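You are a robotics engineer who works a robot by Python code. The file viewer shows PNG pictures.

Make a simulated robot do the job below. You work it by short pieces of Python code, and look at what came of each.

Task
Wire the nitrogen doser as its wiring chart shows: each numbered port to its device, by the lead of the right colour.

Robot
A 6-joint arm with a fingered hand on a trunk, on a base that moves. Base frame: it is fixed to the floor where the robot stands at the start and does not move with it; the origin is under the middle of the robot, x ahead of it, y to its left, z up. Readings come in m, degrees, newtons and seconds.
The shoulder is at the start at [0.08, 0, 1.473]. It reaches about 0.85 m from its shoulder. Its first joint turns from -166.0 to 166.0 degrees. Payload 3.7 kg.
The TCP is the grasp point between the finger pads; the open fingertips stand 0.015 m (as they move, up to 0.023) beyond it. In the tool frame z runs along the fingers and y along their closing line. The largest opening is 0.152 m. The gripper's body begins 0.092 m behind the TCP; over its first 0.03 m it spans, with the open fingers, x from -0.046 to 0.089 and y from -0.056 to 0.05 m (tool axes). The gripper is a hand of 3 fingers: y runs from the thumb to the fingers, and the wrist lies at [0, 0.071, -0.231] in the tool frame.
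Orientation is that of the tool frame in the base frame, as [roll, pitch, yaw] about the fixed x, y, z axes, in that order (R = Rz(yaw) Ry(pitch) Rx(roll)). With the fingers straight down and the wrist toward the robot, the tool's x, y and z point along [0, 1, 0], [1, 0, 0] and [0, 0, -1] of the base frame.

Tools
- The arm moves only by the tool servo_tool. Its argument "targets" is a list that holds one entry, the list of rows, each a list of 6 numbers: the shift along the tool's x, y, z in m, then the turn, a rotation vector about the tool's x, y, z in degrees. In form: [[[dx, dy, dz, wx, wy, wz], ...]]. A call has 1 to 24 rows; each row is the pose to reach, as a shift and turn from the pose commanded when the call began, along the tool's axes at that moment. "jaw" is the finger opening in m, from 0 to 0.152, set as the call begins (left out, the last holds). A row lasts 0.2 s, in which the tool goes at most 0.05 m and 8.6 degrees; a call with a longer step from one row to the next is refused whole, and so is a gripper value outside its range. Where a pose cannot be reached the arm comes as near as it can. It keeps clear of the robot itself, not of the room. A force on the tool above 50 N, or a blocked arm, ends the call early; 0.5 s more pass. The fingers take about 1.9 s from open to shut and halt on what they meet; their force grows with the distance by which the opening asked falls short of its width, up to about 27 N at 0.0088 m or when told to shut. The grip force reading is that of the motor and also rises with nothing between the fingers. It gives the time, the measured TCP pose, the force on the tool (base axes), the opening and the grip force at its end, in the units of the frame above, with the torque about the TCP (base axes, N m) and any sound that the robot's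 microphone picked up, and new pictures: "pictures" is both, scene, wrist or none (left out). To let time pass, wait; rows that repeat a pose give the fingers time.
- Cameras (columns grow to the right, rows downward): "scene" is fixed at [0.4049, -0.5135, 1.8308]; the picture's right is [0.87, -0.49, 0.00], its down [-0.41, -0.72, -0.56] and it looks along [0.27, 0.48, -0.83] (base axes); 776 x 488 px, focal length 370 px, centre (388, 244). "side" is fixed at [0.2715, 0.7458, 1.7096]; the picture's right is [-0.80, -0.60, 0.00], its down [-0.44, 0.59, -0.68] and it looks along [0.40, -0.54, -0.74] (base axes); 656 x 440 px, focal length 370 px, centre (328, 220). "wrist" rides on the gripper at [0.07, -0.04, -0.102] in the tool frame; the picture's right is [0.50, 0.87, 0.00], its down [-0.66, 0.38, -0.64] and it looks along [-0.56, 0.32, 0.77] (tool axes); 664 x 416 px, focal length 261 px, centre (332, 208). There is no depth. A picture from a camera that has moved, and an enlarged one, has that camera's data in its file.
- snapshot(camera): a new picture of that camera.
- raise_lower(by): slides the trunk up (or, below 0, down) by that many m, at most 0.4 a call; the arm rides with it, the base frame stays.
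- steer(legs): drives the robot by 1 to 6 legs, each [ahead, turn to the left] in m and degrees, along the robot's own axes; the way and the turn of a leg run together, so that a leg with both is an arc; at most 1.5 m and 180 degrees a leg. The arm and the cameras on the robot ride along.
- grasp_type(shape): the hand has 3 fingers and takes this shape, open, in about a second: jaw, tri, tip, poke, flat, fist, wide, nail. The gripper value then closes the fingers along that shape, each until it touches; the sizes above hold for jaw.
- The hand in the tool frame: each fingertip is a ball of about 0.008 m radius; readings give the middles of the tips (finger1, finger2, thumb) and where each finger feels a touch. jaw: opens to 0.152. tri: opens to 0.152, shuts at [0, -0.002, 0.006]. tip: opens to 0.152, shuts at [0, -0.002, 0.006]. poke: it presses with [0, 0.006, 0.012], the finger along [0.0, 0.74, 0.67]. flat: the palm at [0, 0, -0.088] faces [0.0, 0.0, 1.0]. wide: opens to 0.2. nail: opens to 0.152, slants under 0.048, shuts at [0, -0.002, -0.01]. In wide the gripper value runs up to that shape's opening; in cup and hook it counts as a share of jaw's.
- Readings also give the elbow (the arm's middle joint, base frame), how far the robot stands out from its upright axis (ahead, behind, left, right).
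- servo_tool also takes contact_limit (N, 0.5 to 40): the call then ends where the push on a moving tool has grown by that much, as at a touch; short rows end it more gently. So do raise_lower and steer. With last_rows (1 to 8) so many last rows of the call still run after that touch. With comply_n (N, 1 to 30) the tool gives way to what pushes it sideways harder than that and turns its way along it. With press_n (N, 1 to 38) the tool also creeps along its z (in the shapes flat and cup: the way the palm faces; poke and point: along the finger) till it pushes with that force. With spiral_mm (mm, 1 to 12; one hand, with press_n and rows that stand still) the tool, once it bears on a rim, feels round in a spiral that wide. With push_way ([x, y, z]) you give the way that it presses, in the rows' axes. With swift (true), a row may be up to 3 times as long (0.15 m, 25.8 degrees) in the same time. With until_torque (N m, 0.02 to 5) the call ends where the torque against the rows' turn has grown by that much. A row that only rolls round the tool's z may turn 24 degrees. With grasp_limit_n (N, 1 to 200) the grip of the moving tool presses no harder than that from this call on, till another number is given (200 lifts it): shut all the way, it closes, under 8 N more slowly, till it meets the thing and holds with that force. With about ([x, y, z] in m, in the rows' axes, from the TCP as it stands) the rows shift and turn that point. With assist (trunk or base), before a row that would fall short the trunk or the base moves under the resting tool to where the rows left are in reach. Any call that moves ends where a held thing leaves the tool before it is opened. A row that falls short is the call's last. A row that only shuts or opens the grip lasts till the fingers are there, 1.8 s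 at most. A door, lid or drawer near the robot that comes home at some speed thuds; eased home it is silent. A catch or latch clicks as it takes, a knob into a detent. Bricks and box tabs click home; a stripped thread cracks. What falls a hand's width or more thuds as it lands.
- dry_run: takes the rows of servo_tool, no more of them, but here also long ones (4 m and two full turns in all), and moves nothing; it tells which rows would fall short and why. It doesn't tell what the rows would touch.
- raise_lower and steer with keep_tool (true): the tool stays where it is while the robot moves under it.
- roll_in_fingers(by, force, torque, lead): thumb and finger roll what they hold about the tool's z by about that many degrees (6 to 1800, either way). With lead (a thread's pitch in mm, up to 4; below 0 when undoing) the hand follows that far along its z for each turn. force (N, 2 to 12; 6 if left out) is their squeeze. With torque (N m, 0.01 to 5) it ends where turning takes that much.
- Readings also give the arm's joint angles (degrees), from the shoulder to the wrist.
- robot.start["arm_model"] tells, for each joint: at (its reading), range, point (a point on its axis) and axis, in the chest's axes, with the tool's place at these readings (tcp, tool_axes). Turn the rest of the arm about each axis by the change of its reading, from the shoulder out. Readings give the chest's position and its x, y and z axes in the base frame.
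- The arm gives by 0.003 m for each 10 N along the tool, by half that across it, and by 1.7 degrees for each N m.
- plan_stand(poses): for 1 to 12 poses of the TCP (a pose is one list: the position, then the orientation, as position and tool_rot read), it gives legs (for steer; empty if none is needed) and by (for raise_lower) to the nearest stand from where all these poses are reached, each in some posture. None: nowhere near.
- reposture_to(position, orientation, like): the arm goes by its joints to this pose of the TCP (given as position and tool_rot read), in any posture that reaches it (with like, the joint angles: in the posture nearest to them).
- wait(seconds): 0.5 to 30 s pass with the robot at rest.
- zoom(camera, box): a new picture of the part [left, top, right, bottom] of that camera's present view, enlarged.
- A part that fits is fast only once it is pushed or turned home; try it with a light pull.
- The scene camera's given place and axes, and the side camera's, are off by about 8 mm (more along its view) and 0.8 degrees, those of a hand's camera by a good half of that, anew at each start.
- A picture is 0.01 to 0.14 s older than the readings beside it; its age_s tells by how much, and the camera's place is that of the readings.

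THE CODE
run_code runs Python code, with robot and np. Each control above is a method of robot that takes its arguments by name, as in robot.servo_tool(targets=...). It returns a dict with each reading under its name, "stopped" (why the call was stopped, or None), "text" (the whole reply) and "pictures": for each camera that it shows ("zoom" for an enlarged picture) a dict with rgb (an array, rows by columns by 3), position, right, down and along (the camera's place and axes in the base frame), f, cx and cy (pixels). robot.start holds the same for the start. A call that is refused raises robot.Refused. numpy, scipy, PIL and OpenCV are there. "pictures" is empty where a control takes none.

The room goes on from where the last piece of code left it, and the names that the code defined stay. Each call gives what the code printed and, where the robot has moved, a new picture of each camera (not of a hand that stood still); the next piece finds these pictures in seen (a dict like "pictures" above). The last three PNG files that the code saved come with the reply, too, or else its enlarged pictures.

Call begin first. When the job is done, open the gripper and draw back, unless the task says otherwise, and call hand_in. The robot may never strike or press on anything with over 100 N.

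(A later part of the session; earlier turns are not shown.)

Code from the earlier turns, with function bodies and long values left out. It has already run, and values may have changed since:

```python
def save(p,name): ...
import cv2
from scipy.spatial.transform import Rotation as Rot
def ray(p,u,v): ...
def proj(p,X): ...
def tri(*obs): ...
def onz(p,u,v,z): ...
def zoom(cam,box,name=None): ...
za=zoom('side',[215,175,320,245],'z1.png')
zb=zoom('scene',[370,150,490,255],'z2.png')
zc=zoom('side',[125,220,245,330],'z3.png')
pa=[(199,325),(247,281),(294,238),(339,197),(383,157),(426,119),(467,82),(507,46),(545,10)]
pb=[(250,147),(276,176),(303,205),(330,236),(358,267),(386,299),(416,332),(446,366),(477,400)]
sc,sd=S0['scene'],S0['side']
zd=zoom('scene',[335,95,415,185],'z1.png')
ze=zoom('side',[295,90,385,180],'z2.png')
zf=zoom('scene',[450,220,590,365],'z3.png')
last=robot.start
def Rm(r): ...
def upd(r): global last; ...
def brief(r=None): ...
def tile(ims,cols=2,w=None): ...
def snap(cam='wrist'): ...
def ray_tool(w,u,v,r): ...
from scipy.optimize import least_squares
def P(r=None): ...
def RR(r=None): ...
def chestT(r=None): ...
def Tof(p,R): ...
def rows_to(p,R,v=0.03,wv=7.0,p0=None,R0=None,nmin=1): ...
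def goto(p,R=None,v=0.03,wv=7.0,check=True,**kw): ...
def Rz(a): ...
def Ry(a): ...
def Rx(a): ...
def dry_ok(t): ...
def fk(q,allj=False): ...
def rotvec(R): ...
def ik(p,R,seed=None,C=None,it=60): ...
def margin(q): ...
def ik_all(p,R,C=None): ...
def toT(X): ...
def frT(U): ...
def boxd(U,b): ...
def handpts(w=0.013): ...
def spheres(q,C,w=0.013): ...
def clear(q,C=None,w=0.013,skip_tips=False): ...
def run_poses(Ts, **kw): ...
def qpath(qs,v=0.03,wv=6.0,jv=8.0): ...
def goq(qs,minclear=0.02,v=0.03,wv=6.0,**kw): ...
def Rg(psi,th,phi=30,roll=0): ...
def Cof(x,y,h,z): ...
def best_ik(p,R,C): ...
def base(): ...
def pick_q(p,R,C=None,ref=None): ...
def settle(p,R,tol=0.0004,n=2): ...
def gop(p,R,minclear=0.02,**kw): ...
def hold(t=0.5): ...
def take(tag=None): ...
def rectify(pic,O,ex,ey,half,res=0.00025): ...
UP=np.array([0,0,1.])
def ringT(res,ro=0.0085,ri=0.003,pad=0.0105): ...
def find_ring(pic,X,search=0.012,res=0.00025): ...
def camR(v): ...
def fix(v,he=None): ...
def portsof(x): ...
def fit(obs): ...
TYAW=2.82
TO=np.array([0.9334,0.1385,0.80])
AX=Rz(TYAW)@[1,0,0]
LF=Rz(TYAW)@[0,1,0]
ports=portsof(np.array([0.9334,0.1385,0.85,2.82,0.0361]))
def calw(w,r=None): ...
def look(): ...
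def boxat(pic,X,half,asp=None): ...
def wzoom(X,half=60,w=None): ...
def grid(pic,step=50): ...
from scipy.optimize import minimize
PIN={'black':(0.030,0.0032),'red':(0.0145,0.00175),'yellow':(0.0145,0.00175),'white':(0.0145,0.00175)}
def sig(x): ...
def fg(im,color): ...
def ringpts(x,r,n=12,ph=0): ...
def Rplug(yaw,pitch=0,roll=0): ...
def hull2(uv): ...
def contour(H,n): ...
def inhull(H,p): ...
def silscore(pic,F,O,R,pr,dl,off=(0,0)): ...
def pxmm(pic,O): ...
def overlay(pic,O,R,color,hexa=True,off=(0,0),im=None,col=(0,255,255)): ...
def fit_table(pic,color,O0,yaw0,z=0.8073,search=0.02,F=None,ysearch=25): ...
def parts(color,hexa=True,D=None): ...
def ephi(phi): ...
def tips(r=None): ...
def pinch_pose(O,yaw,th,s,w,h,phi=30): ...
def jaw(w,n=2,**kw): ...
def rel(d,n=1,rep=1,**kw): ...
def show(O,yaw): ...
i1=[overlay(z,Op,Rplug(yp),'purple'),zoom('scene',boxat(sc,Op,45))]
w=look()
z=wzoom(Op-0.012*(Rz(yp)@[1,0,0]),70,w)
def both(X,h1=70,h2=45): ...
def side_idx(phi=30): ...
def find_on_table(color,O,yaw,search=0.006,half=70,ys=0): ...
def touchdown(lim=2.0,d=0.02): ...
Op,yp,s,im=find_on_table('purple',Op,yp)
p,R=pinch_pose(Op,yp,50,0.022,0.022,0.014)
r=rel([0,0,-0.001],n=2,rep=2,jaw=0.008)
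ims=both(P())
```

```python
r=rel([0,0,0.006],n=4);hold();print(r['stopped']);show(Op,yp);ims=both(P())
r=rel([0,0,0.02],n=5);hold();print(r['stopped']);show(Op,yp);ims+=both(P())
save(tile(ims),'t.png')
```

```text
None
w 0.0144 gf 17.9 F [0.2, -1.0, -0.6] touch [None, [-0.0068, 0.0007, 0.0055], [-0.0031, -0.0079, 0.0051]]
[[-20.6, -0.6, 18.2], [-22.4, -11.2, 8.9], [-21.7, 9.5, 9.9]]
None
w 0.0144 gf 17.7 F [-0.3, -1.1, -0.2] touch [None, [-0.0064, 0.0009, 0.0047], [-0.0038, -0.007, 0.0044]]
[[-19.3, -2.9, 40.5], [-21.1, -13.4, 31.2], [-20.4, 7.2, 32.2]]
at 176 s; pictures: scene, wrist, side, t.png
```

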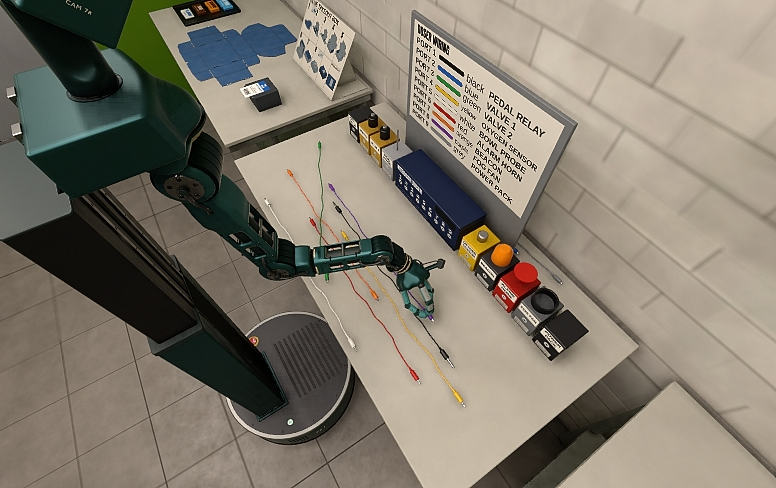

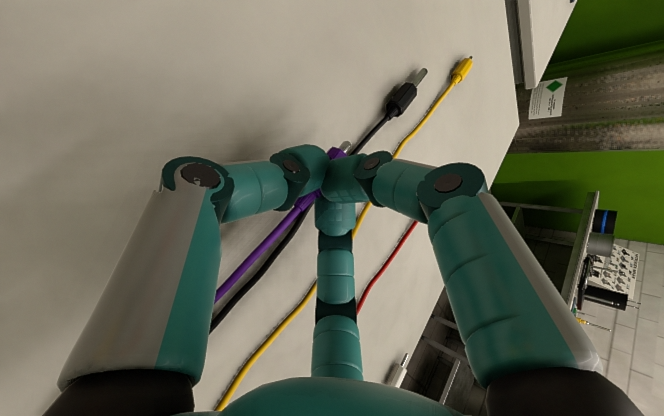

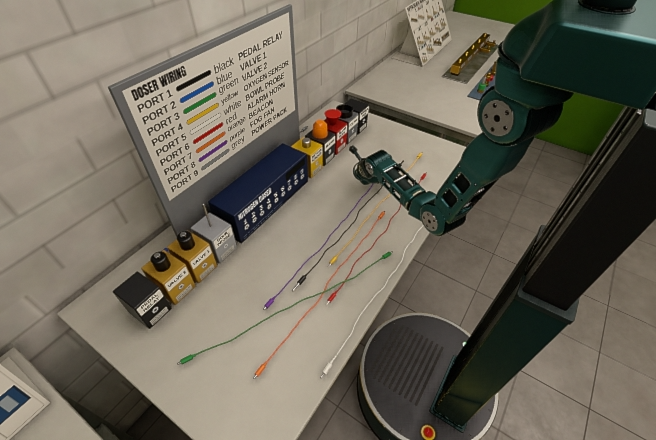

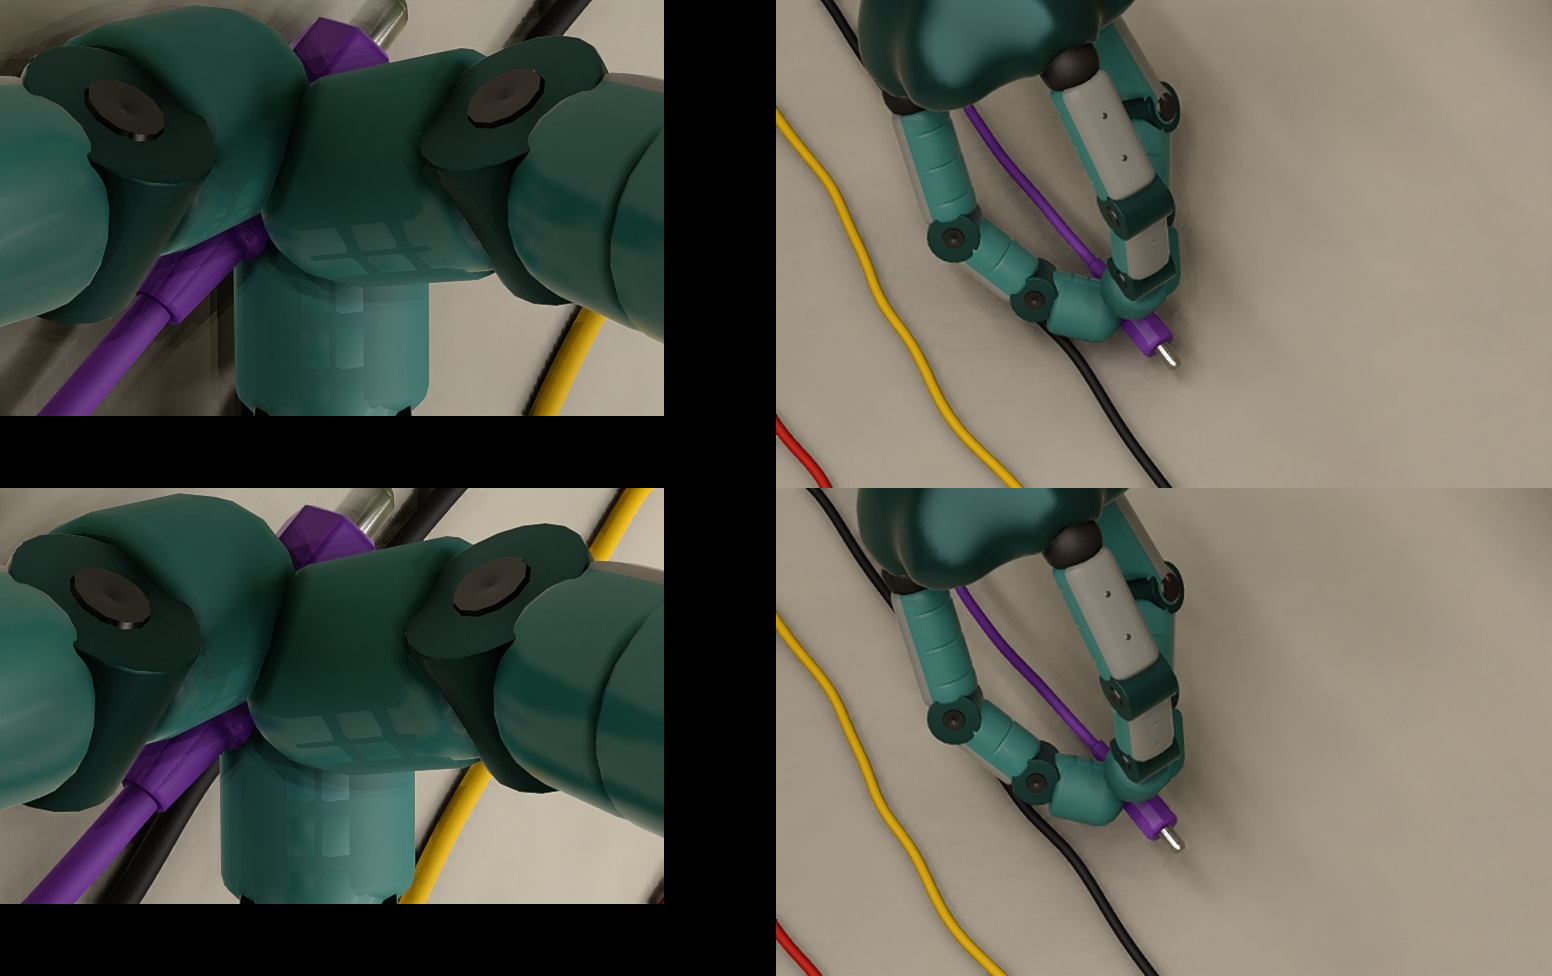

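```python
def dnorm(pic,cal):
    Rc=camR(pic);o=dict(pic);o['position']=np.array(pic['position'])+cal[:3];o['right'],o['down'],o['along']=(Rc@Rot.from_rotvec(cal[3:]).as_matrix()).T;o['fixed']=True;return o
CAL={'scene':np.zeros(6),'side':np.zeros(6)}
known={'p%d'%k:ports[k] for k in range(9)}
known.update(blkL=np.array([0.6864,0.3237,0.8065]),redL=np.array([0.5824,0.3176,0.806]),purL=np.array([0.7071,0.4397,0.806]))
ob=[]
for k in range(9):
    for cam,pic,uv in (('side',za,pa[k]),('scene',zb,pb[k])):
        o,d=ray(pic,*uv);X=o+d*((TO-o)@AX)/(d@AX);X2,s=find_ring(pic,X,0.004)
        if s>0.6: ob.append((cam,pic,'p%d'%k,proj(pic,X2)))
devs=['relay','valve2','valve1','probe','oxygen','beacon','horn','fan','power']
dv={'scene':[(zd,(271,186)),(zd,(328,250)),(zd,(389,317)),(zd,(454,389)),(zf,(209,120)),(zf,(269,187)),(zf,(334,259)),(zf,(403,336)),(zf,(477,419))],
    'side':[(zc,(209,359)),(zc,(312,265)),(zc,(406,180)),(zc,(491,103)),(ze,(215,357)),(ze,(278,301)),(ze,(337,247)),(ze,(392,198)),(ze,(443,151))]}
for cam in dv:
    for n,(pic,uv) in zip(devs,dv[cam]): ob.append((cam,pic,n,np.array(uv)+0.5))
def solvecal():
    free=sorted(set(o[2] for o in ob)-set(known))
    x0=np.r_[CAL['scene'],CAL['side'],np.concatenate([tri(*[(o[1],*o[3]) for o in ob if o[2]==n])[0] for n in free])]
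    def f(x):
        X=dict(known);X.update({n:x[12+3*i:15+3*i] for i,n in enumerate(free)});c={'scene':x[:6],'side':x[6:12]}
        r=[(proj(dnorm(pic,c[cam]),X[n])-uv)/pxmm(pic,X[n]) for cam,pic,n,uv in ob]
        pl=[(X[n][2]-(0.85 if n in devs else 0.806))*500 for n in free]
        return np.r_[np.concatenate(r),pl,x[:3]/0.02,x[6:9]/0.02,x[3:6]/0.03,x[9:12]/0.03]
    s=least_squares(f,x0,loss='soft_l1');CAL['scene']=s.x[:6];CAL['side']=s.x[6:12]
    print(CAL,np.std(s.fun));return {n:s.x[12+3*i:15+3*i] for i,n in enumerate(free)},s
D,s=solvecal()
for n in devs: print(n,D[n],toT(D[n]))
scC=dnorm(sc,CAL['scene']);sdC=dnorm(sd,CAL['side'])
def fzoom(cam,X,half=45):
    return dnorm(zoom(cam,boxat(scC if cam=='scene' else sdC,X,half)),CAL[cam])
ims=[]
for n,c,O,y in [('blkL','black',known['blkL'],93),('redL','red',known['redL'],92),('purL','purple',known['purL'],93),('grnL','green',[0.765,0.675,0.806],60),('orL','orange',[0.6,0.585,0.806],93),('yelR','yellow',[0.688,-0.44,0.806],-87)]:
    for cam in ('scene','side'):
        pic=fzoom(cam,np.array(O),55);O2,y2,s=fit_table(pic,c,O,y,z=0.806,search=0.016);print(n,cam,O2,round(y2,1),round(s,2))
        u,v=proj(pic,O2).astype(int);ims.append(np.pad(overlay(pic,O2,Rplug(y2),c),((100,100),(100,100),(0,0)))[max(v,0):v+200,max(u,0):u+200])
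        if s>0.3: ob.append((cam,zoom(cam,boxat(scC if cam=='scene' else sdC,np.array(O),55)),n,proj(pic,O2)))
save(tile(ims,6),'t.png')
```

```text
{'scene': array([ 0.001 , -0.0028,  0.0086,  0.0088,  0.01  , -0.001 ]), 'side': array([-0.0039,  0.0011,  0.004 ,  0.0029,  0.0003, -0.0054])} 0.1254709139407181
relay [0.9094 0.6293 0.8499] [0.0002 0.4913 0.0499]
valve2 [0.9135 0.544  0.8501] [0.     0.406  0.0501]
valve1 [0.9178 0.4588 0.8503] [0.0001 0.3206 0.0503]
probe [0.9226 0.3737 0.8496] [0.0008 0.2355 0.0496]
oxygen [ 0.9452 -0.0969  0.8504] [ 0.0002 -0.2357  0.0504]
beacon [ 0.9494 -0.1821  0.8499] [ 0.0002 -0.321   0.0499]
horn [ 0.9537 -0.268   0.8502] [ 0.0003 -0.407   0.0502]
fan [ 0.9577 -0.3529  0.8499] [ 0.0001 -0.492   0.0499]
power [ 0.9618 -0.4376  0.8501] [ 0.0001 -0.5768  0.0501]
blkL scene [0.6836 0.3237 0.806 ] 93.1 0.62
blkL side [0.6837 0.3249 0.806 ] 93.8 0.5
redL scene [0.58   0.3151 0.806 ] 91.8 0.67
redL side [0.5804 0.318  0.806 ] 91.6 0.66
purL scene [0.7077 0.4343 0.806 ] 92.4 0.69
purL side [0.7076 0.4378 0.806 ] 92.6 0.66
grnL scene [0.7696 0.671  0.806 ] 68.8 0.59
grnL side [0.7696 0.6732 0.806 ] 68.0 0.66
orL scene [0.5994 0.5813 0.806 ] 93.3 0.67
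orL side [0.5996 0.5847 0.806 ] 93.2 0.66
yelR scene [ 0.6836 -0.4386  0.806 ] -87.3 0.68
yelR side [ 0.6844 -0.4376  0.806 ] -87.0 0.69
at 176 s; pictures: t.png
```

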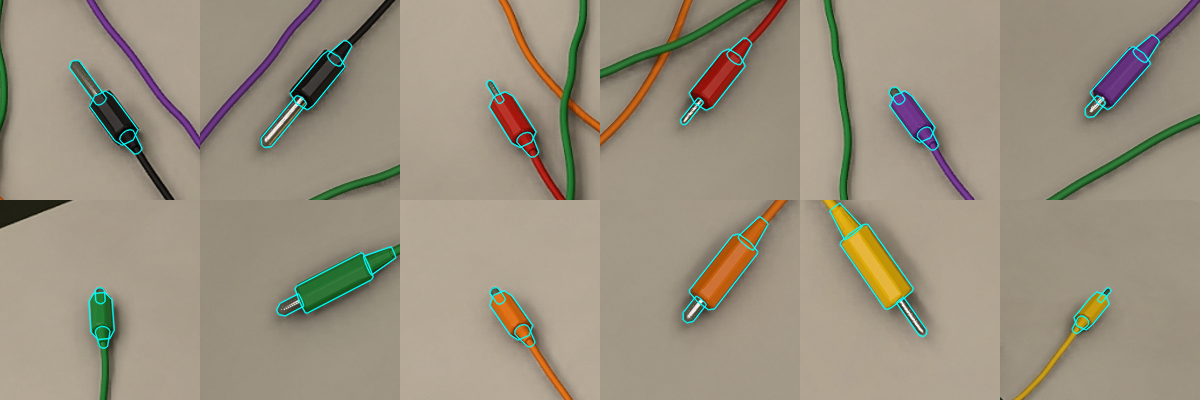

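```python
D,s=solvecal()
for n in D: print(n,D[n],toT(D[n]))
scC=dnorm(sc,CAL['scene']);sdC=dnorm(sd,CAL['side'])
SOCK={n:D[n].copy() for n in devs};SOCK.update({k+1:ports[k].copy() for k in range(9)})
HB=[250,125,410,225]
def handpics(X=None,cams=('scene','side'),half=55):
    X=P() if X is None else X
    return [calw(zoom('wrist',HB))]+[fzoom(c,X,half) for c in cams]
def ang(R):
    a=R[:,0];return np.degrees(np.arctan2(a[1],a[0])),np.degrees(np.arcsin(a[2]))
def fit_hand(pics,color,O0,R0,wts=None,offs=True,verbose=True):
    F0=[fg(p['rgb'],color) for p in pics];ks=[pxmm(p,O0) for p in pics];pr=parts(color);wts=wts or [1]*len(pics)
    n=len(pics);x=np.zeros(6+2*(n-1))
    def pose(x): return O0+R0@(x[:3]/1000),R0@Rot.from_rotvec(x[3:6],degrees=True).as_matrix()
    for s in (1.5,0.7,0.3):
        Fs=[cv2.GaussianBlur(f,(0,0),max(0.6,s*k)) for f,k in zip(F0,ks)]
        def sc_(x):
            O,R=pose(x);t=0
            for i,(p,F,k) in enumerate(zip(pics,Fs,ks)):
                off=x[4+2*i:6+2*i]*k if (i and offs) else (0,0)
                t+=wts[i]*silscore(p,F,O,R,pr,max(1.2,s*k),off)
            return -t+0.02*(x[6:]**2).sum()+0.0002*(x[:3]**2).sum()+0.00005*(x[4:6]**2).sum()+1e-5*x[3]**2
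        for rep in range(2):
            r=minimize(sc_,x,method='Nelder-Mead',options=dict(initial_simplex=x+np.r_[np.zeros((1,len(x))),np.diag([1,1,1,8,3,3]+[.5]*(2*n-2))*s],xatol=0.03,fatol=1e-4,maxfev=900,adaptive=True));x=r.x
    O,R=pose(x)
    ims=[overlay(p,O,R,color,off=x[4+2*i:6+2*i]*ks[i] if (i and offs) else (0,0)) for i,p in enumerate(pics)]
    if verbose: print('fit',np.round(x,1),'score',round(-r.fun,3),'yaw,pitch',np.round(ang(R),1))
    return O,R,ims
def crop(im,pic,X,h=130,k=1.6):
    u,v=proj(pic,X).astype(int);u=np.clip(u,0,im.shape[1]);v=np.clip(v,0,im.shape[0]);c=np.pad(im,((h,h),(h,h),(0,0)))[v:v+2*h,u:u+2*h]
    return cv2.resize(c,None,fx=k,fy=k,interpolation=cv2.INTER_CUBIC)
def strip(ims):
    H=max(i.shape[0] for i in ims);return np.hstack([np.pad(i,((0,H-i.shape[0]),(0,0),(0,0))) for i in ims])
hp=handpics()
O,R,ims=fit_hand(hp,'purple',Op+[-0.002,-0.0,0.026],Rplug(yp))
save(strip([ims[0]]+[crop(i,p,O) for i,p in zip(ims[1:],hp[1:])]),'t.png')
print(O,hp[0]['R'].T@(O-hp[0]['p']),hp[0]['R'].T@R[:,0])
```

```text
{'scene': array([ 0.0118, -0.0036,  0.0071,  0.0074,  0.0023,  0.0044]), 'side': array([ 0.0021,  0.0014,  0.0047,  0.0007,  0.004 , -0.006 ])} 0.518532327378959
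beacon [ 0.9487 -0.1813  0.8499] [-0.0005 -0.3202  0.0499]
fan [ 0.9565 -0.3514  0.8501] [-0.001  -0.4904  0.0501]
grnL [0.7711 0.6726 0.8063] [-0.1358  0.5414  0.0063]
horn [ 0.9528 -0.2669  0.8503] [-0.0006 -0.4058  0.0503]
orL [0.6014 0.5844 0.8062] [-0.3097  0.4617  0.0062]
oxygen [ 0.9448 -0.0963  0.8503] [-0.0002 -0.2351  0.0503]
power [ 0.9603 -0.4356  0.8505] [-0.0014 -0.5748  0.0505]
probe [0.9231 0.3734 0.8497] [0.0013 0.2351 0.0497]
relay [0.9102 0.6286 0.8504] [0.001  0.4906 0.0504]
valve1 [0.9184 0.4584 0.8505] [0.0008 0.3202 0.0505]
valve2 [0.9142 0.5435 0.8505] [0.0008 0.4054 0.0505]
yelR [ 0.684  -0.4363  0.8065] [-0.2773 -0.5619  0.0065]
fit [ 0.8  1.6 -0.5 -8.2 -1.8  1.5  0.2 -0.1  0.   0. ] score 0.56 yaw,pitch [-85.6   1.7]
[ 0.7368 -0.2122  0.8315] [0.0041 0.0007 0.0244] [0.5896 0.3127 0.7447]
at 176 s; pictures: t.png
```

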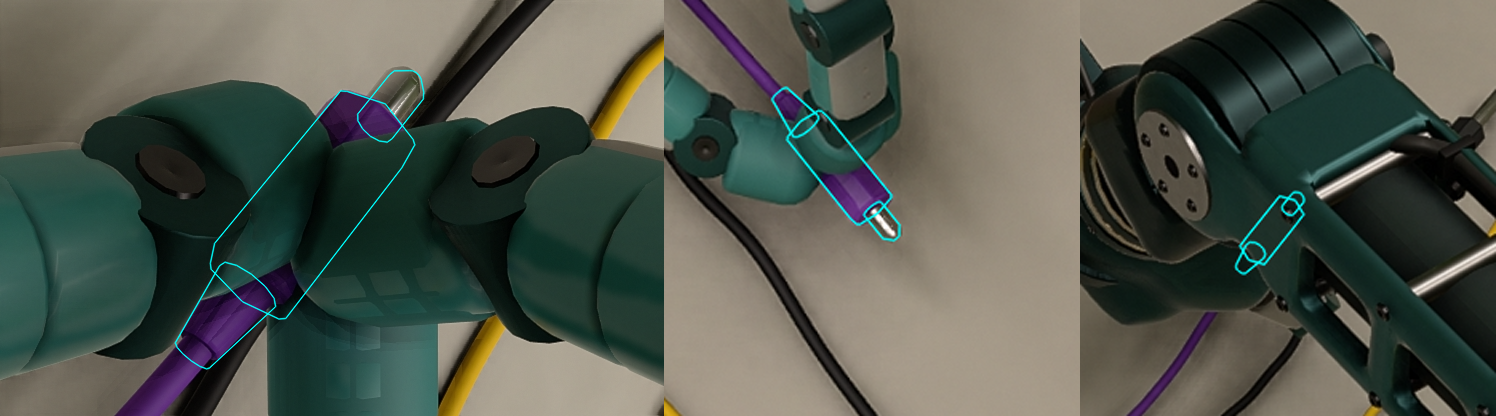

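```python
G=dict(color='purple',phi=30,th=50)
def setG(O,R,w): G['O']=w['R'].T@(O-w['p']);G['R']=w['R'].T@R
setG(O,R,hp[0])
def minrot(a,b):
    v=np.cross(a,b);s=np.linalg.norm(v)
    return np.eye(3) if s<1e-9 else Rot.from_rotvec(v/s*np.arctan2(s,a@b)).as_matrix()
def ins_pose(S,gap,roll=0,axis=None):
    axis=AX if axis is None else axis
    R=Rg(TYAW,G['th'],G['phi'],roll);R=minrot(R@G['R'][:,0],axis)@R
    return S-axis*(PIN[G['color']][0]+gap)-R@G['O'],R
def plug_now(w=None):
    p,R=(P(),RR()) if w is None else (w['p'],w['R']);return p+R@G['O'],R@G['R']
rel([0,0,0.04],n=3)
p,R=ins_pose(SOCK[8],0.06);gop(p+[0,0,0.02],R,v=0.02,wv=5);show(O,0)
p,R=ins_pose(SOCK[8],0.015);goto(p,R,v=0.012);hold();brief()
hp=handpics(plug_now()[0])
O,R,ims=fit_hand(hp,'purple',*plug_now(hp[0]))
save(strip([ims[0]]+[crop(i,p,O) for i,p in zip(ims[1:],hp[1:])]),'t.png')
print(O,hp[0]['R'].T@(O-hp[0]['p']),hp[0]['R'].T@R[:,0])
```

```text
w 0.0099 gf 6.5 F [-0.9, -0.4, 0.3] touch [None, [-0.0078, -0.0002, 0.0083], [-0.0048, -0.008, 0.0076]]
[[116.1, 237.4, 52.3], [112.2, 226.9, 43.2], [111.2, 246.2, 42.5]]
STOPPED stopped in row 3: the held thing left the tool; the commanded pose is now the measured one
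t 185.1 p [0.8612 0.0257 0.877 ] rot [150.6, -40.0, 42.6] F [-0.4, -0.9, -0.1] M [0.0, 0.01, 0.02] w 0.007 gf 0.1 q [21.7, 14.8, 0.0, 84.5, 39.8, -88.7, 28.2] stop None
fit [-0.3  0.3 -0.   0.1 -0.3 -0.4 -0.  -0.  -0.  -0. ] score 0.003 yaw,pitch [2.6 0.4]
[0.8825 0.0282 0.8643] [0.004  0.0003 0.0242] [0.5915 0.3198 0.7401]
at 185 s; pictures: scene, wrist, side, t.png
```

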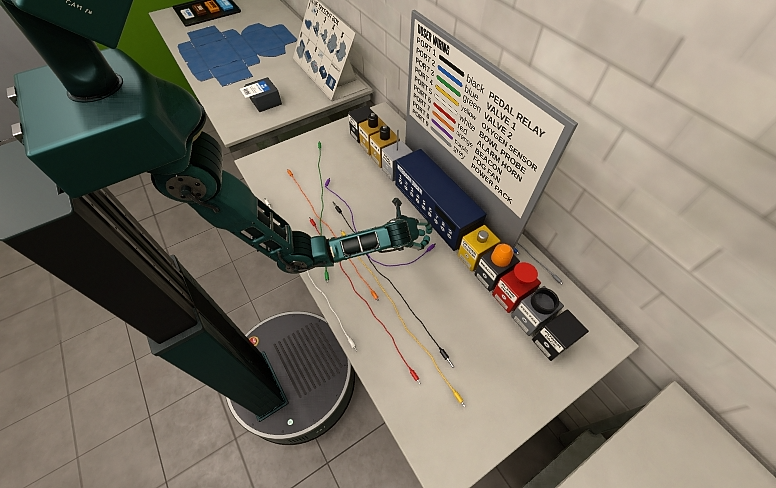

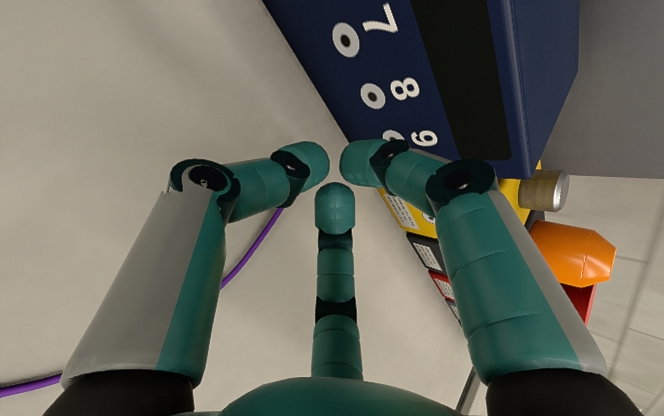

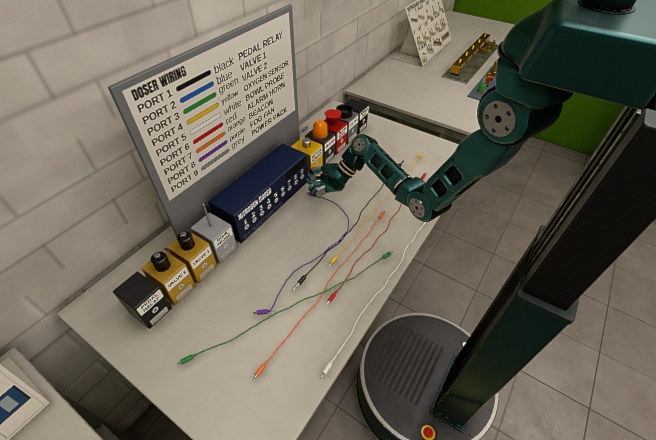

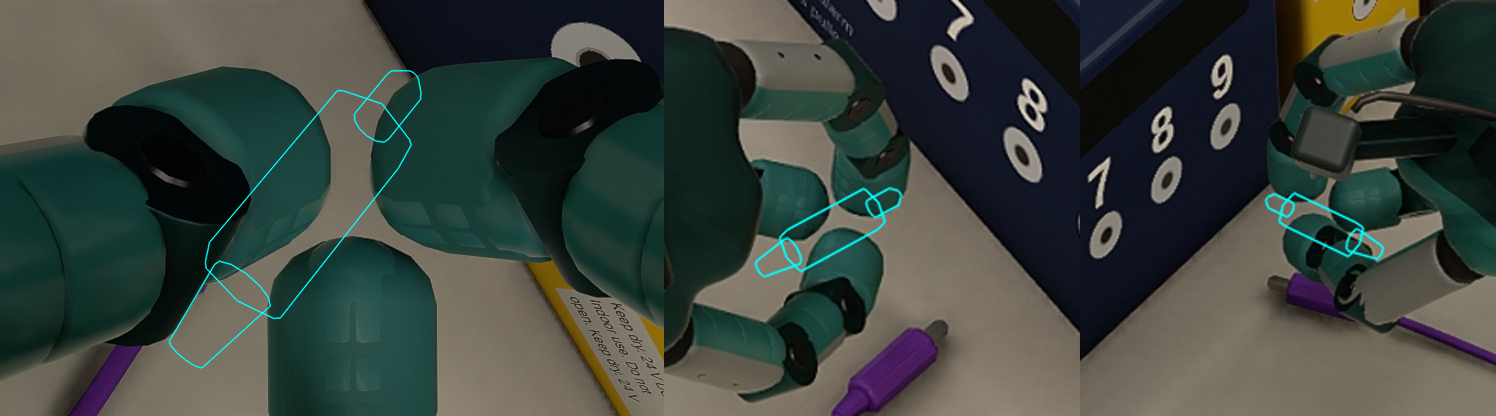

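```python
def find_fixed(color,O,yaw,search=0.02,ys=25,cams=('scene','side'),half=55):
    out=[]
    for cam in cams:
        pic=fzoom(cam,np.array(O),half);O2,y2,s=fit_table(pic,color,O,yaw,z=0.806,search=search,ysearch=ys);out.append((s,O2,y2,crop(overlay(pic,O2,Rplug(y2),color),pic,O2)))
        print(cam,O2,round(y2,1),round(s,2))
    return max(out,key=lambda t:t[0]),[o[3] for o in out]
goto(P()+[-0.03,0,0.03]);jaw(0.03,3)
O0=onz(scC,433,246,0.806)
(s,Op,yp,im),ims=find_fixed('purple',O0,20,0.012,37.5)
save(strip(ims),'t.png');print(toT(Op))
```

```text
scene [0.8965 0.0121 0.806 ] 15.1 0.75
side [0.8966 0.0123 0.806 ] 14.8 0.65
[-0.0431 -0.1245  0.006 ]
at 187 s; pictures: scene, wrist, side, t.png
```

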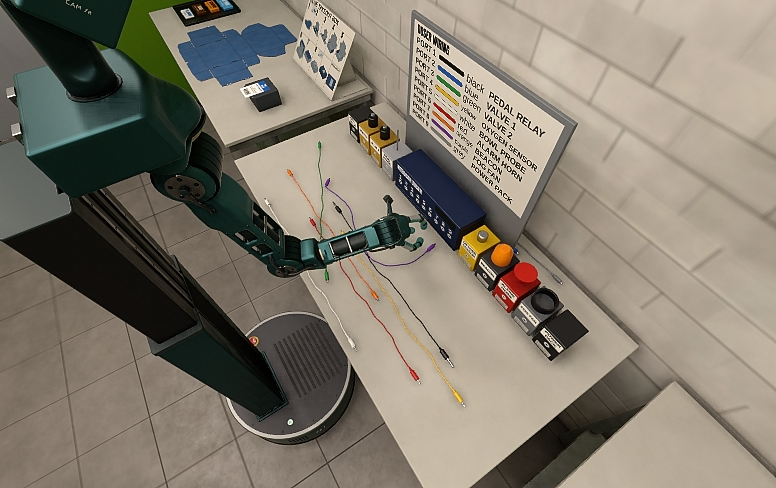

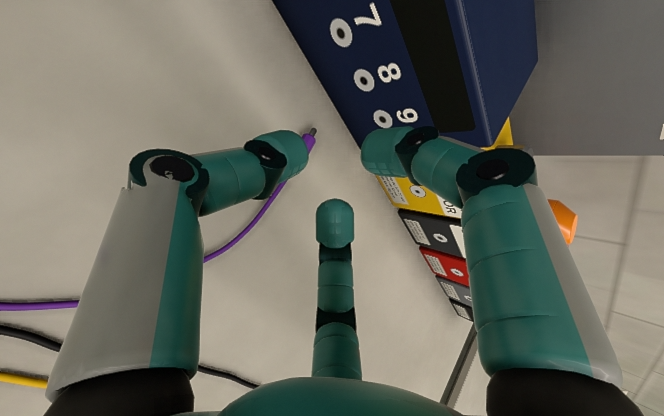

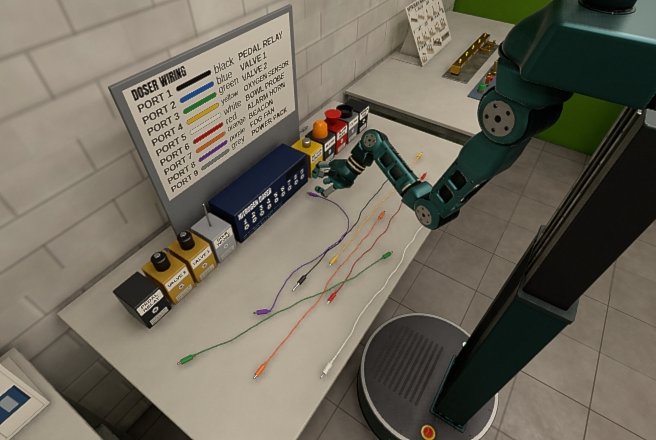

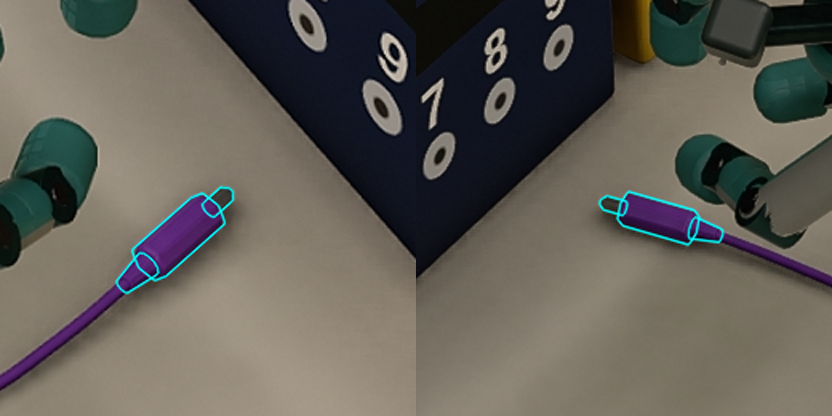

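```python
def approach(color,O,yaw,th=54,s=0.02,phi=30,w=0.021):
    p,R=pinch_pose(O,yaw,th,s,w,0.045,phi);gop(p,R,minclear=0.005)
    if abs(last['gripper_width']-w)>0.002: jaw(w,4,grasp_limit_n=200)
    p,R=pinch_pose(O,yaw,th,s,w,0.018,phi);goto(p,R,v=0.015);hold()
    O2,y2,sc_,im=find_on_table(color,O,yaw,search=0.002);print('table fit',O2,round(y2,1),round(sc_,2),'moved',np.round((O2-O)*1000,1))
    return O2,y2,im
Op,yp,im=approach('purple',Op,yp);show(Op,yp)
p,R=pinch_pose(Op,yp,54,0.02,0.021,0.014);goto(p,R);hold();show(Op,yp)
touchdown(3,0.008);hold();show(Op,yp)
rel([0,0,-0.003],n=2,rep=2,jaw=0.016);hold();show(Op,yp)
rel([0,0,-0.001],n=2,rep=4,jaw=0.0,grasp_limit_n=12);hold();show(Op,yp)
rel([0,0,0.02],n=8);hold();show(Op,yp)
ims=[zoom('wrist',HB)]
for k in range(3):
    hold(5);show(Op,yp);ims.append(zoom('wrist',HB))
save(tile(ims),'t.png')
```

```text
table fit [0.8966 0.0123 0.806 ] 13.9 0.35 moved [0.  0.2 0. ]
w 0.0199 gf 0.2 F [0.4, -0.1, -0.3] touch None
[[-4.8, -0.4, 33.0], [-19.9, -17.2, 9.1], [-21.6, 14.2, 10.6]]
w 0.0199 gf 0.1 F [-0.8, -1.2, -0.4] touch None
[[-4.6, 1.1, 33.0], [-19.9, -15.3, 9.1], [-20.7, 16.0, 10.4]]
w 0.0213 gf 0.1 F [0.7, -0.1, 2.2] touch [None, None, [-0.0042, -0.0201, 0.0144]]
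[[-4.9, 1.9, 26.2], [-20.2, -14.5, 2.2], [-21.0, 16.8, 3.5]]
w 0.0152 gf 1.6 F [-1.6, 0.1, 3.1] touch [None, [-0.0103, 0.0002, 0.0057], [-0.005, -0.0115, 0.0081]]
[[-9.7, 1.2, 19.9], [-19.1, -10.6, 5.0], [-18.4, 13.9, 3.0]]
w 0.0146 gf 11.8 F [-2.0, 0.5, 4.6] touch [[-0.0004, -0.0001, 0.0063], [-0.0081, 0.0009, 0.0053], [-0.0038, -0.0103, 0.0056]]
[[-17.1, 0.5, 14.8], [-19.4, -9.6, 5.4], [-18.6, 12.5, 4.0]]
w 0.0137 gf 12.2 F [-0.4, 0.5, 0.4] touch [None, [-0.0077, 0.001, 0.0048], [-0.0036, -0.009, 0.0058]]
[[-19.8, 1.7, 33.7], [-20.7, -9.6, 24.6], [-19.9, 12.6, 23.1]]
w 0.0146 gf 11.7 F [1.1, -0.6, -0.4] touch [None, [-0.0081, 0.0005, 0.0051], [-0.0041, -0.0101, 0.0058]]
[[-19.8, 1.6, 33.9], [-20.7, -9.6, 24.7], [-19.9, 12.6, 23.2]]
w 0.0146 gf 11.7 F [-0.2, 0.3, 0.3] touch [None, [-0.0081, 0.0007, 0.0052], [-0.0039, -0.009, 0.0059]]
[[-19.8, 1.6, 33.8], [-20.7, -9.6, 24.6], [-19.9, 12.6, 23.1]]
w 0.0137 gf 12.3 F [0.0, 0.2, -0.2] touch [None, [-0.0082, 0.0017, 0.0049], [-0.0042, -0.0105, 0.0057]]
[[-19.4, 1.2, 33.0], [-20.7, -9.6, 24.6], [-19.7, 13.7, 23.0]]
at 216 s; pictures: scene, wrist, side, t.png
```

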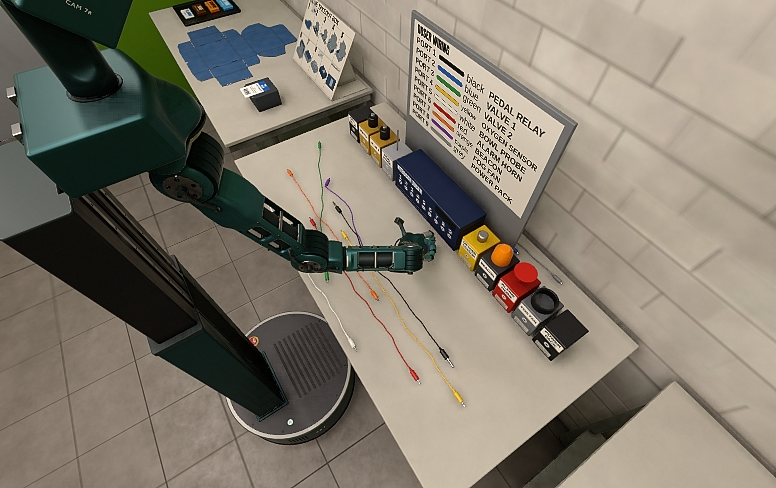

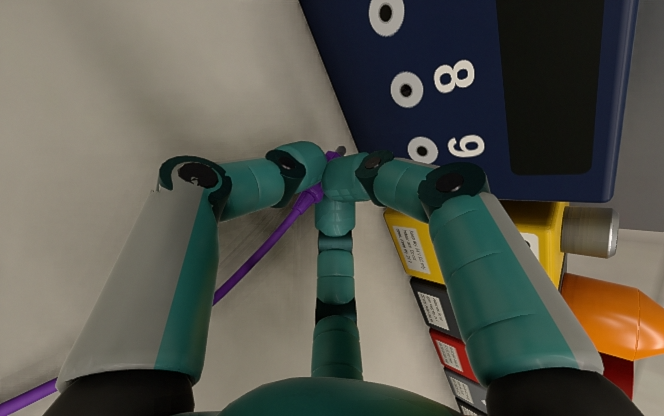

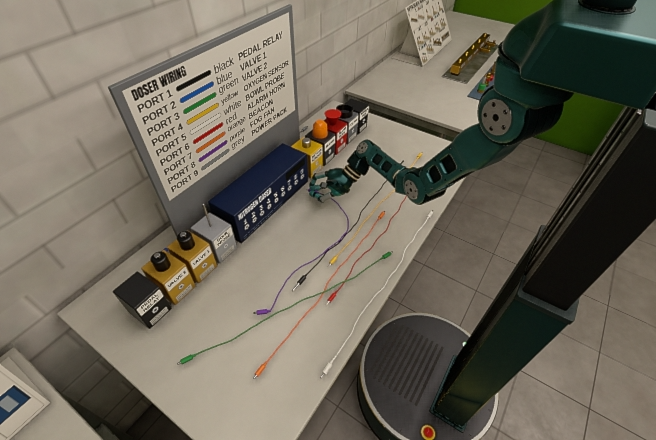

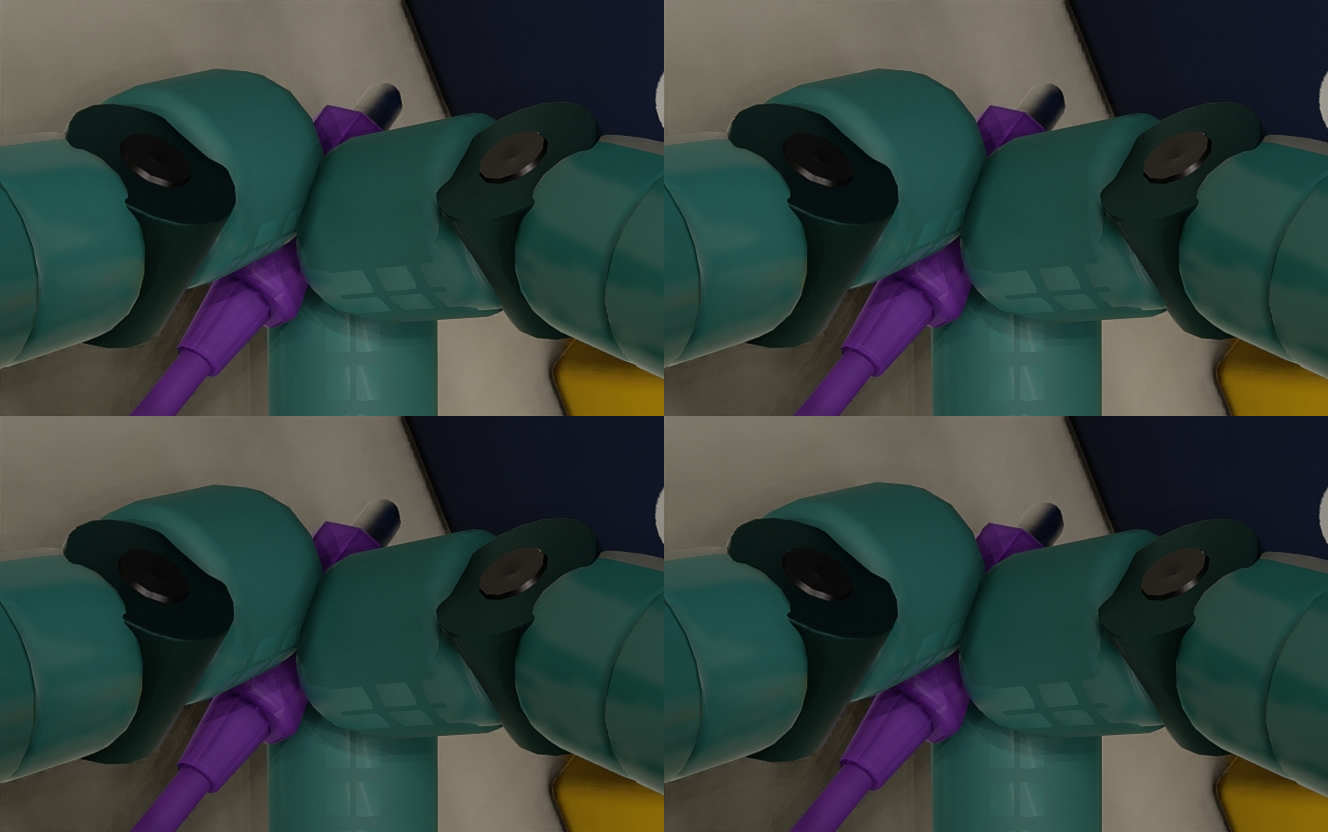

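```python
def gs():
    t=last.get('touch');f=np.array(last['fingertips']);i,j=side_idx(G['phi'])
    print('grip w',last['gripper_width'],'gf',last['gripper_force'],'sep %.1f'%(1000*np.linalg.norm(f[i]-f[j])),'touch',[int(x is not None) for x in t] if t else None,'F',last['contact_force'],last['stopped'] or '')
def measure(name='t.png',cams=('scene','side'),upd_=True):
    hp=handpics(plug_now()[0],cams)
    O,R,ims=fit_hand(hp,G['color'],*plug_now(hp[0]))
    if upd_: setG(O,R,hp[0])
    print('in hand',G['O'],G['R'][:,0])
    im=strip([ims[0]]+[crop(i,p,O) for i,p in zip(ims[1:],hp[1:])])
    if name: save(im,name)
    return O,R,hp,im
G['th']=54
w=look();setG(Op+[0,0,0.019]+Rz(yp)@[0,0.0015,0],Rplug(yp),w)
p,R=ins_pose(SOCK[8],0.025);goto(p,R,v=0.008,wv=3);hold();gs()
O,R,hp,im=measure()
```

```text
grip w 0.0136 gf 12.1 sep 22.3 touch [0, 1, 1] F [0.2, -0.6, 0.3] 
fit [ 0.4  0.7 -1.   0.6  0.9 -0.5 -0.4 -0.2  0.2 -0.5] score 0.9 yaw,pitch [ 2.5 -1. ]
in hand [ 0.0014 -0.0005  0.0241] [0.4908 0.2919 0.821 ]
at 218 s; pictures: scene, wrist, side, t.png
```

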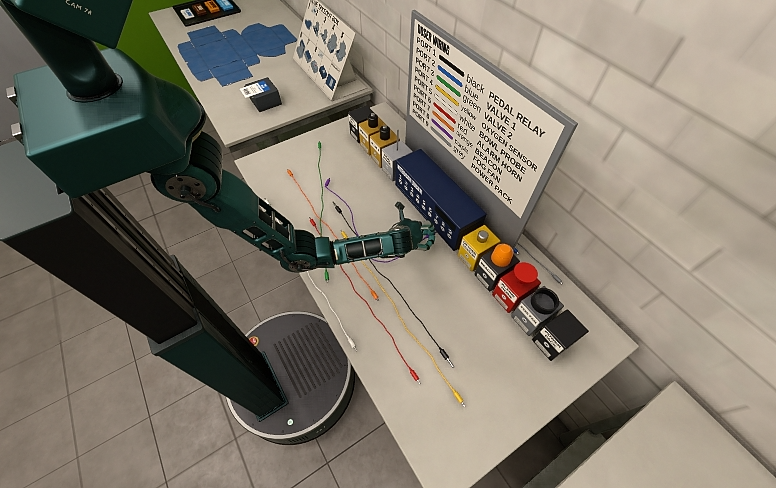

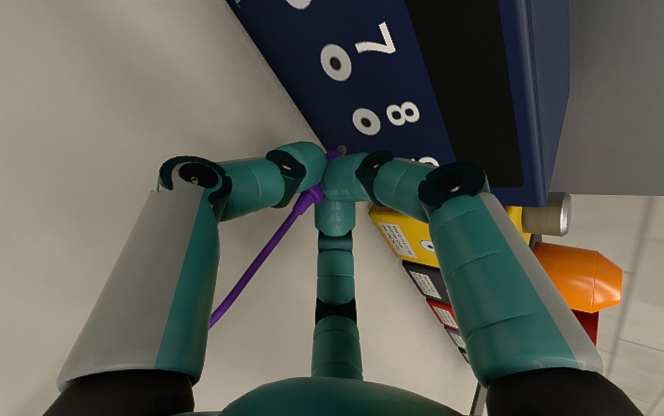

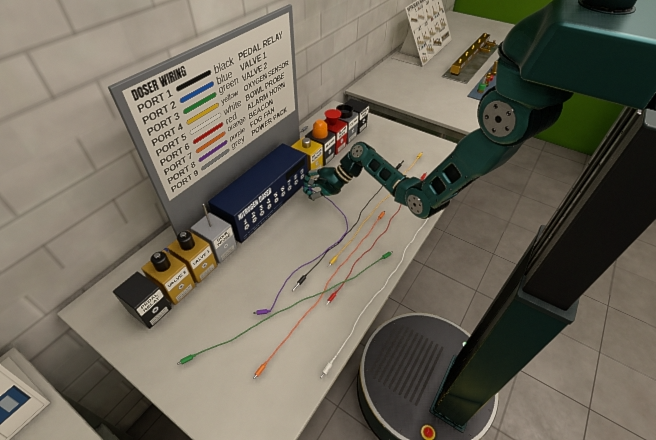

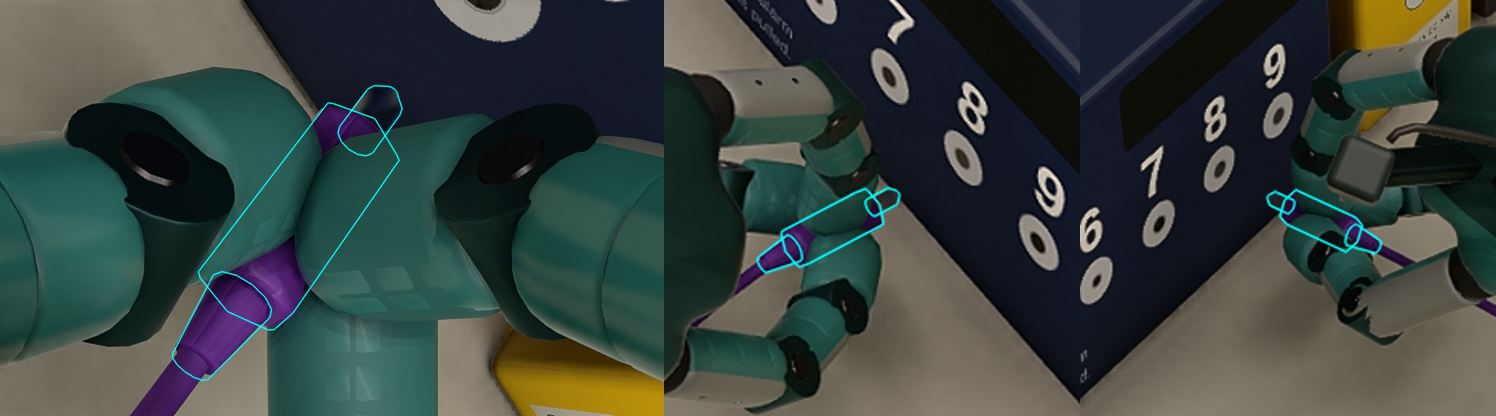

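```python
def holeT(res,ri,pad):
    n=round(pad/res);y,x=np.mgrid[-n:n+1,-n:n+1]*res;r=np.hypot(x,y)
    return cv2.GaussianBlur((r>ri).astype(np.float32),(0,0),0.0003/res),(r<pad).astype(np.float32)
def find_hole(pic,X,ri,search=0.004,res=0.0001):
    pad=ri+0.003;im=rectify(pic,X,-LF,-UP,search+pad,res);g=im.astype(np.float32).min(2)
    T,M=holeT(res,ri,pad);m=np.nan_to_num(cv2.matchTemplate(g,T,cv2.TM_CCOEFF_NORMED,mask=M),posinf=0,neginf=0);_,s,_,(i,j)=cv2.minMaxLoc(m);c=(m.shape[0]-1)/2
    return X-LF*(i-c)*res-UP*(j-c)*res,s
AB=[260,85,420,185]
def aim(S,box=AB):
    w=calw(zoom('wrist',box));pr=PIN[G['color']][1]
    Xs,s=find_hole(w,S,pr+0.0004)
    O,R=plug_now(w);a=R[:,0];tip=O+a*PIN[G['color']][0]
    gap=(Xs-tip)@AX;err=Xs-tip-gap*AX
    im=overlay(w,O,R,G['color'])
    for X,c in ((Xs,(255,0,0)),(tip+gap*AX,(0,255,0))):
        cv2.drawMarker(im,tuple(np.round(proj(w,X)-0.5).astype(int).tolist()),c,cv2.MARKER_CROSS,14,1)
    print('aim: hole score %.2f seen-nominal'%s,np.round((Xs-S)@Rz(TYAW)*1000,1),'gap %.1f err(l,up)'%(gap*1000),np.round([err@LF*1000,err@UP*1000],2),'axis',np.round(ang(R),1))
    return err,gap,s,im
p,R=ins_pose(SOCK[8],0.014);goto(p,R,v=0.006,wv=3);hold();gs()
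err,gap,s,im1=aim(SOCK[8])
rel(err+AX*0.005,n=2);hold()
err,gap,s,im2=aim(SOCK[8])
O,R,hp,im=measure(None,upd_=False)
save(np.vstack([np.pad(strip([im1,im2]),((0,0),(0,im.shape[1]-1328),(0,0))),im]),'t.png')
```

```text
grip w 0.0136 gf 12.3 sep 22.3 touch [0, 1, 1] F [-0.9, -0.1, -0.6] 
aim: hole score 0.96 seen-nominal [-0.  -0.1 -1.5] gap 14.8 err(l,up) [ 0.23 -1.27] axis [ 2.5 -0.3]
aim: hole score 0.96 seen-nominal [ 0.   0.5 -1. ] gap 9.1 err(l,up) [ 1.02 -0.08] axis [ 2.5 -0.2]
fit [ 0.6 -0.4 -1.2 -0.7  1.7 -0.5  0.2 -0.2  0.1 -0.8] score 0.949 yaw,pitch [ 2.  -1.9]
in hand [ 0.0014 -0.0005  0.0241] [0.4908 0.2919 0.821 ]
at 221 s; pictures: scene, wrist, side, t.png
```

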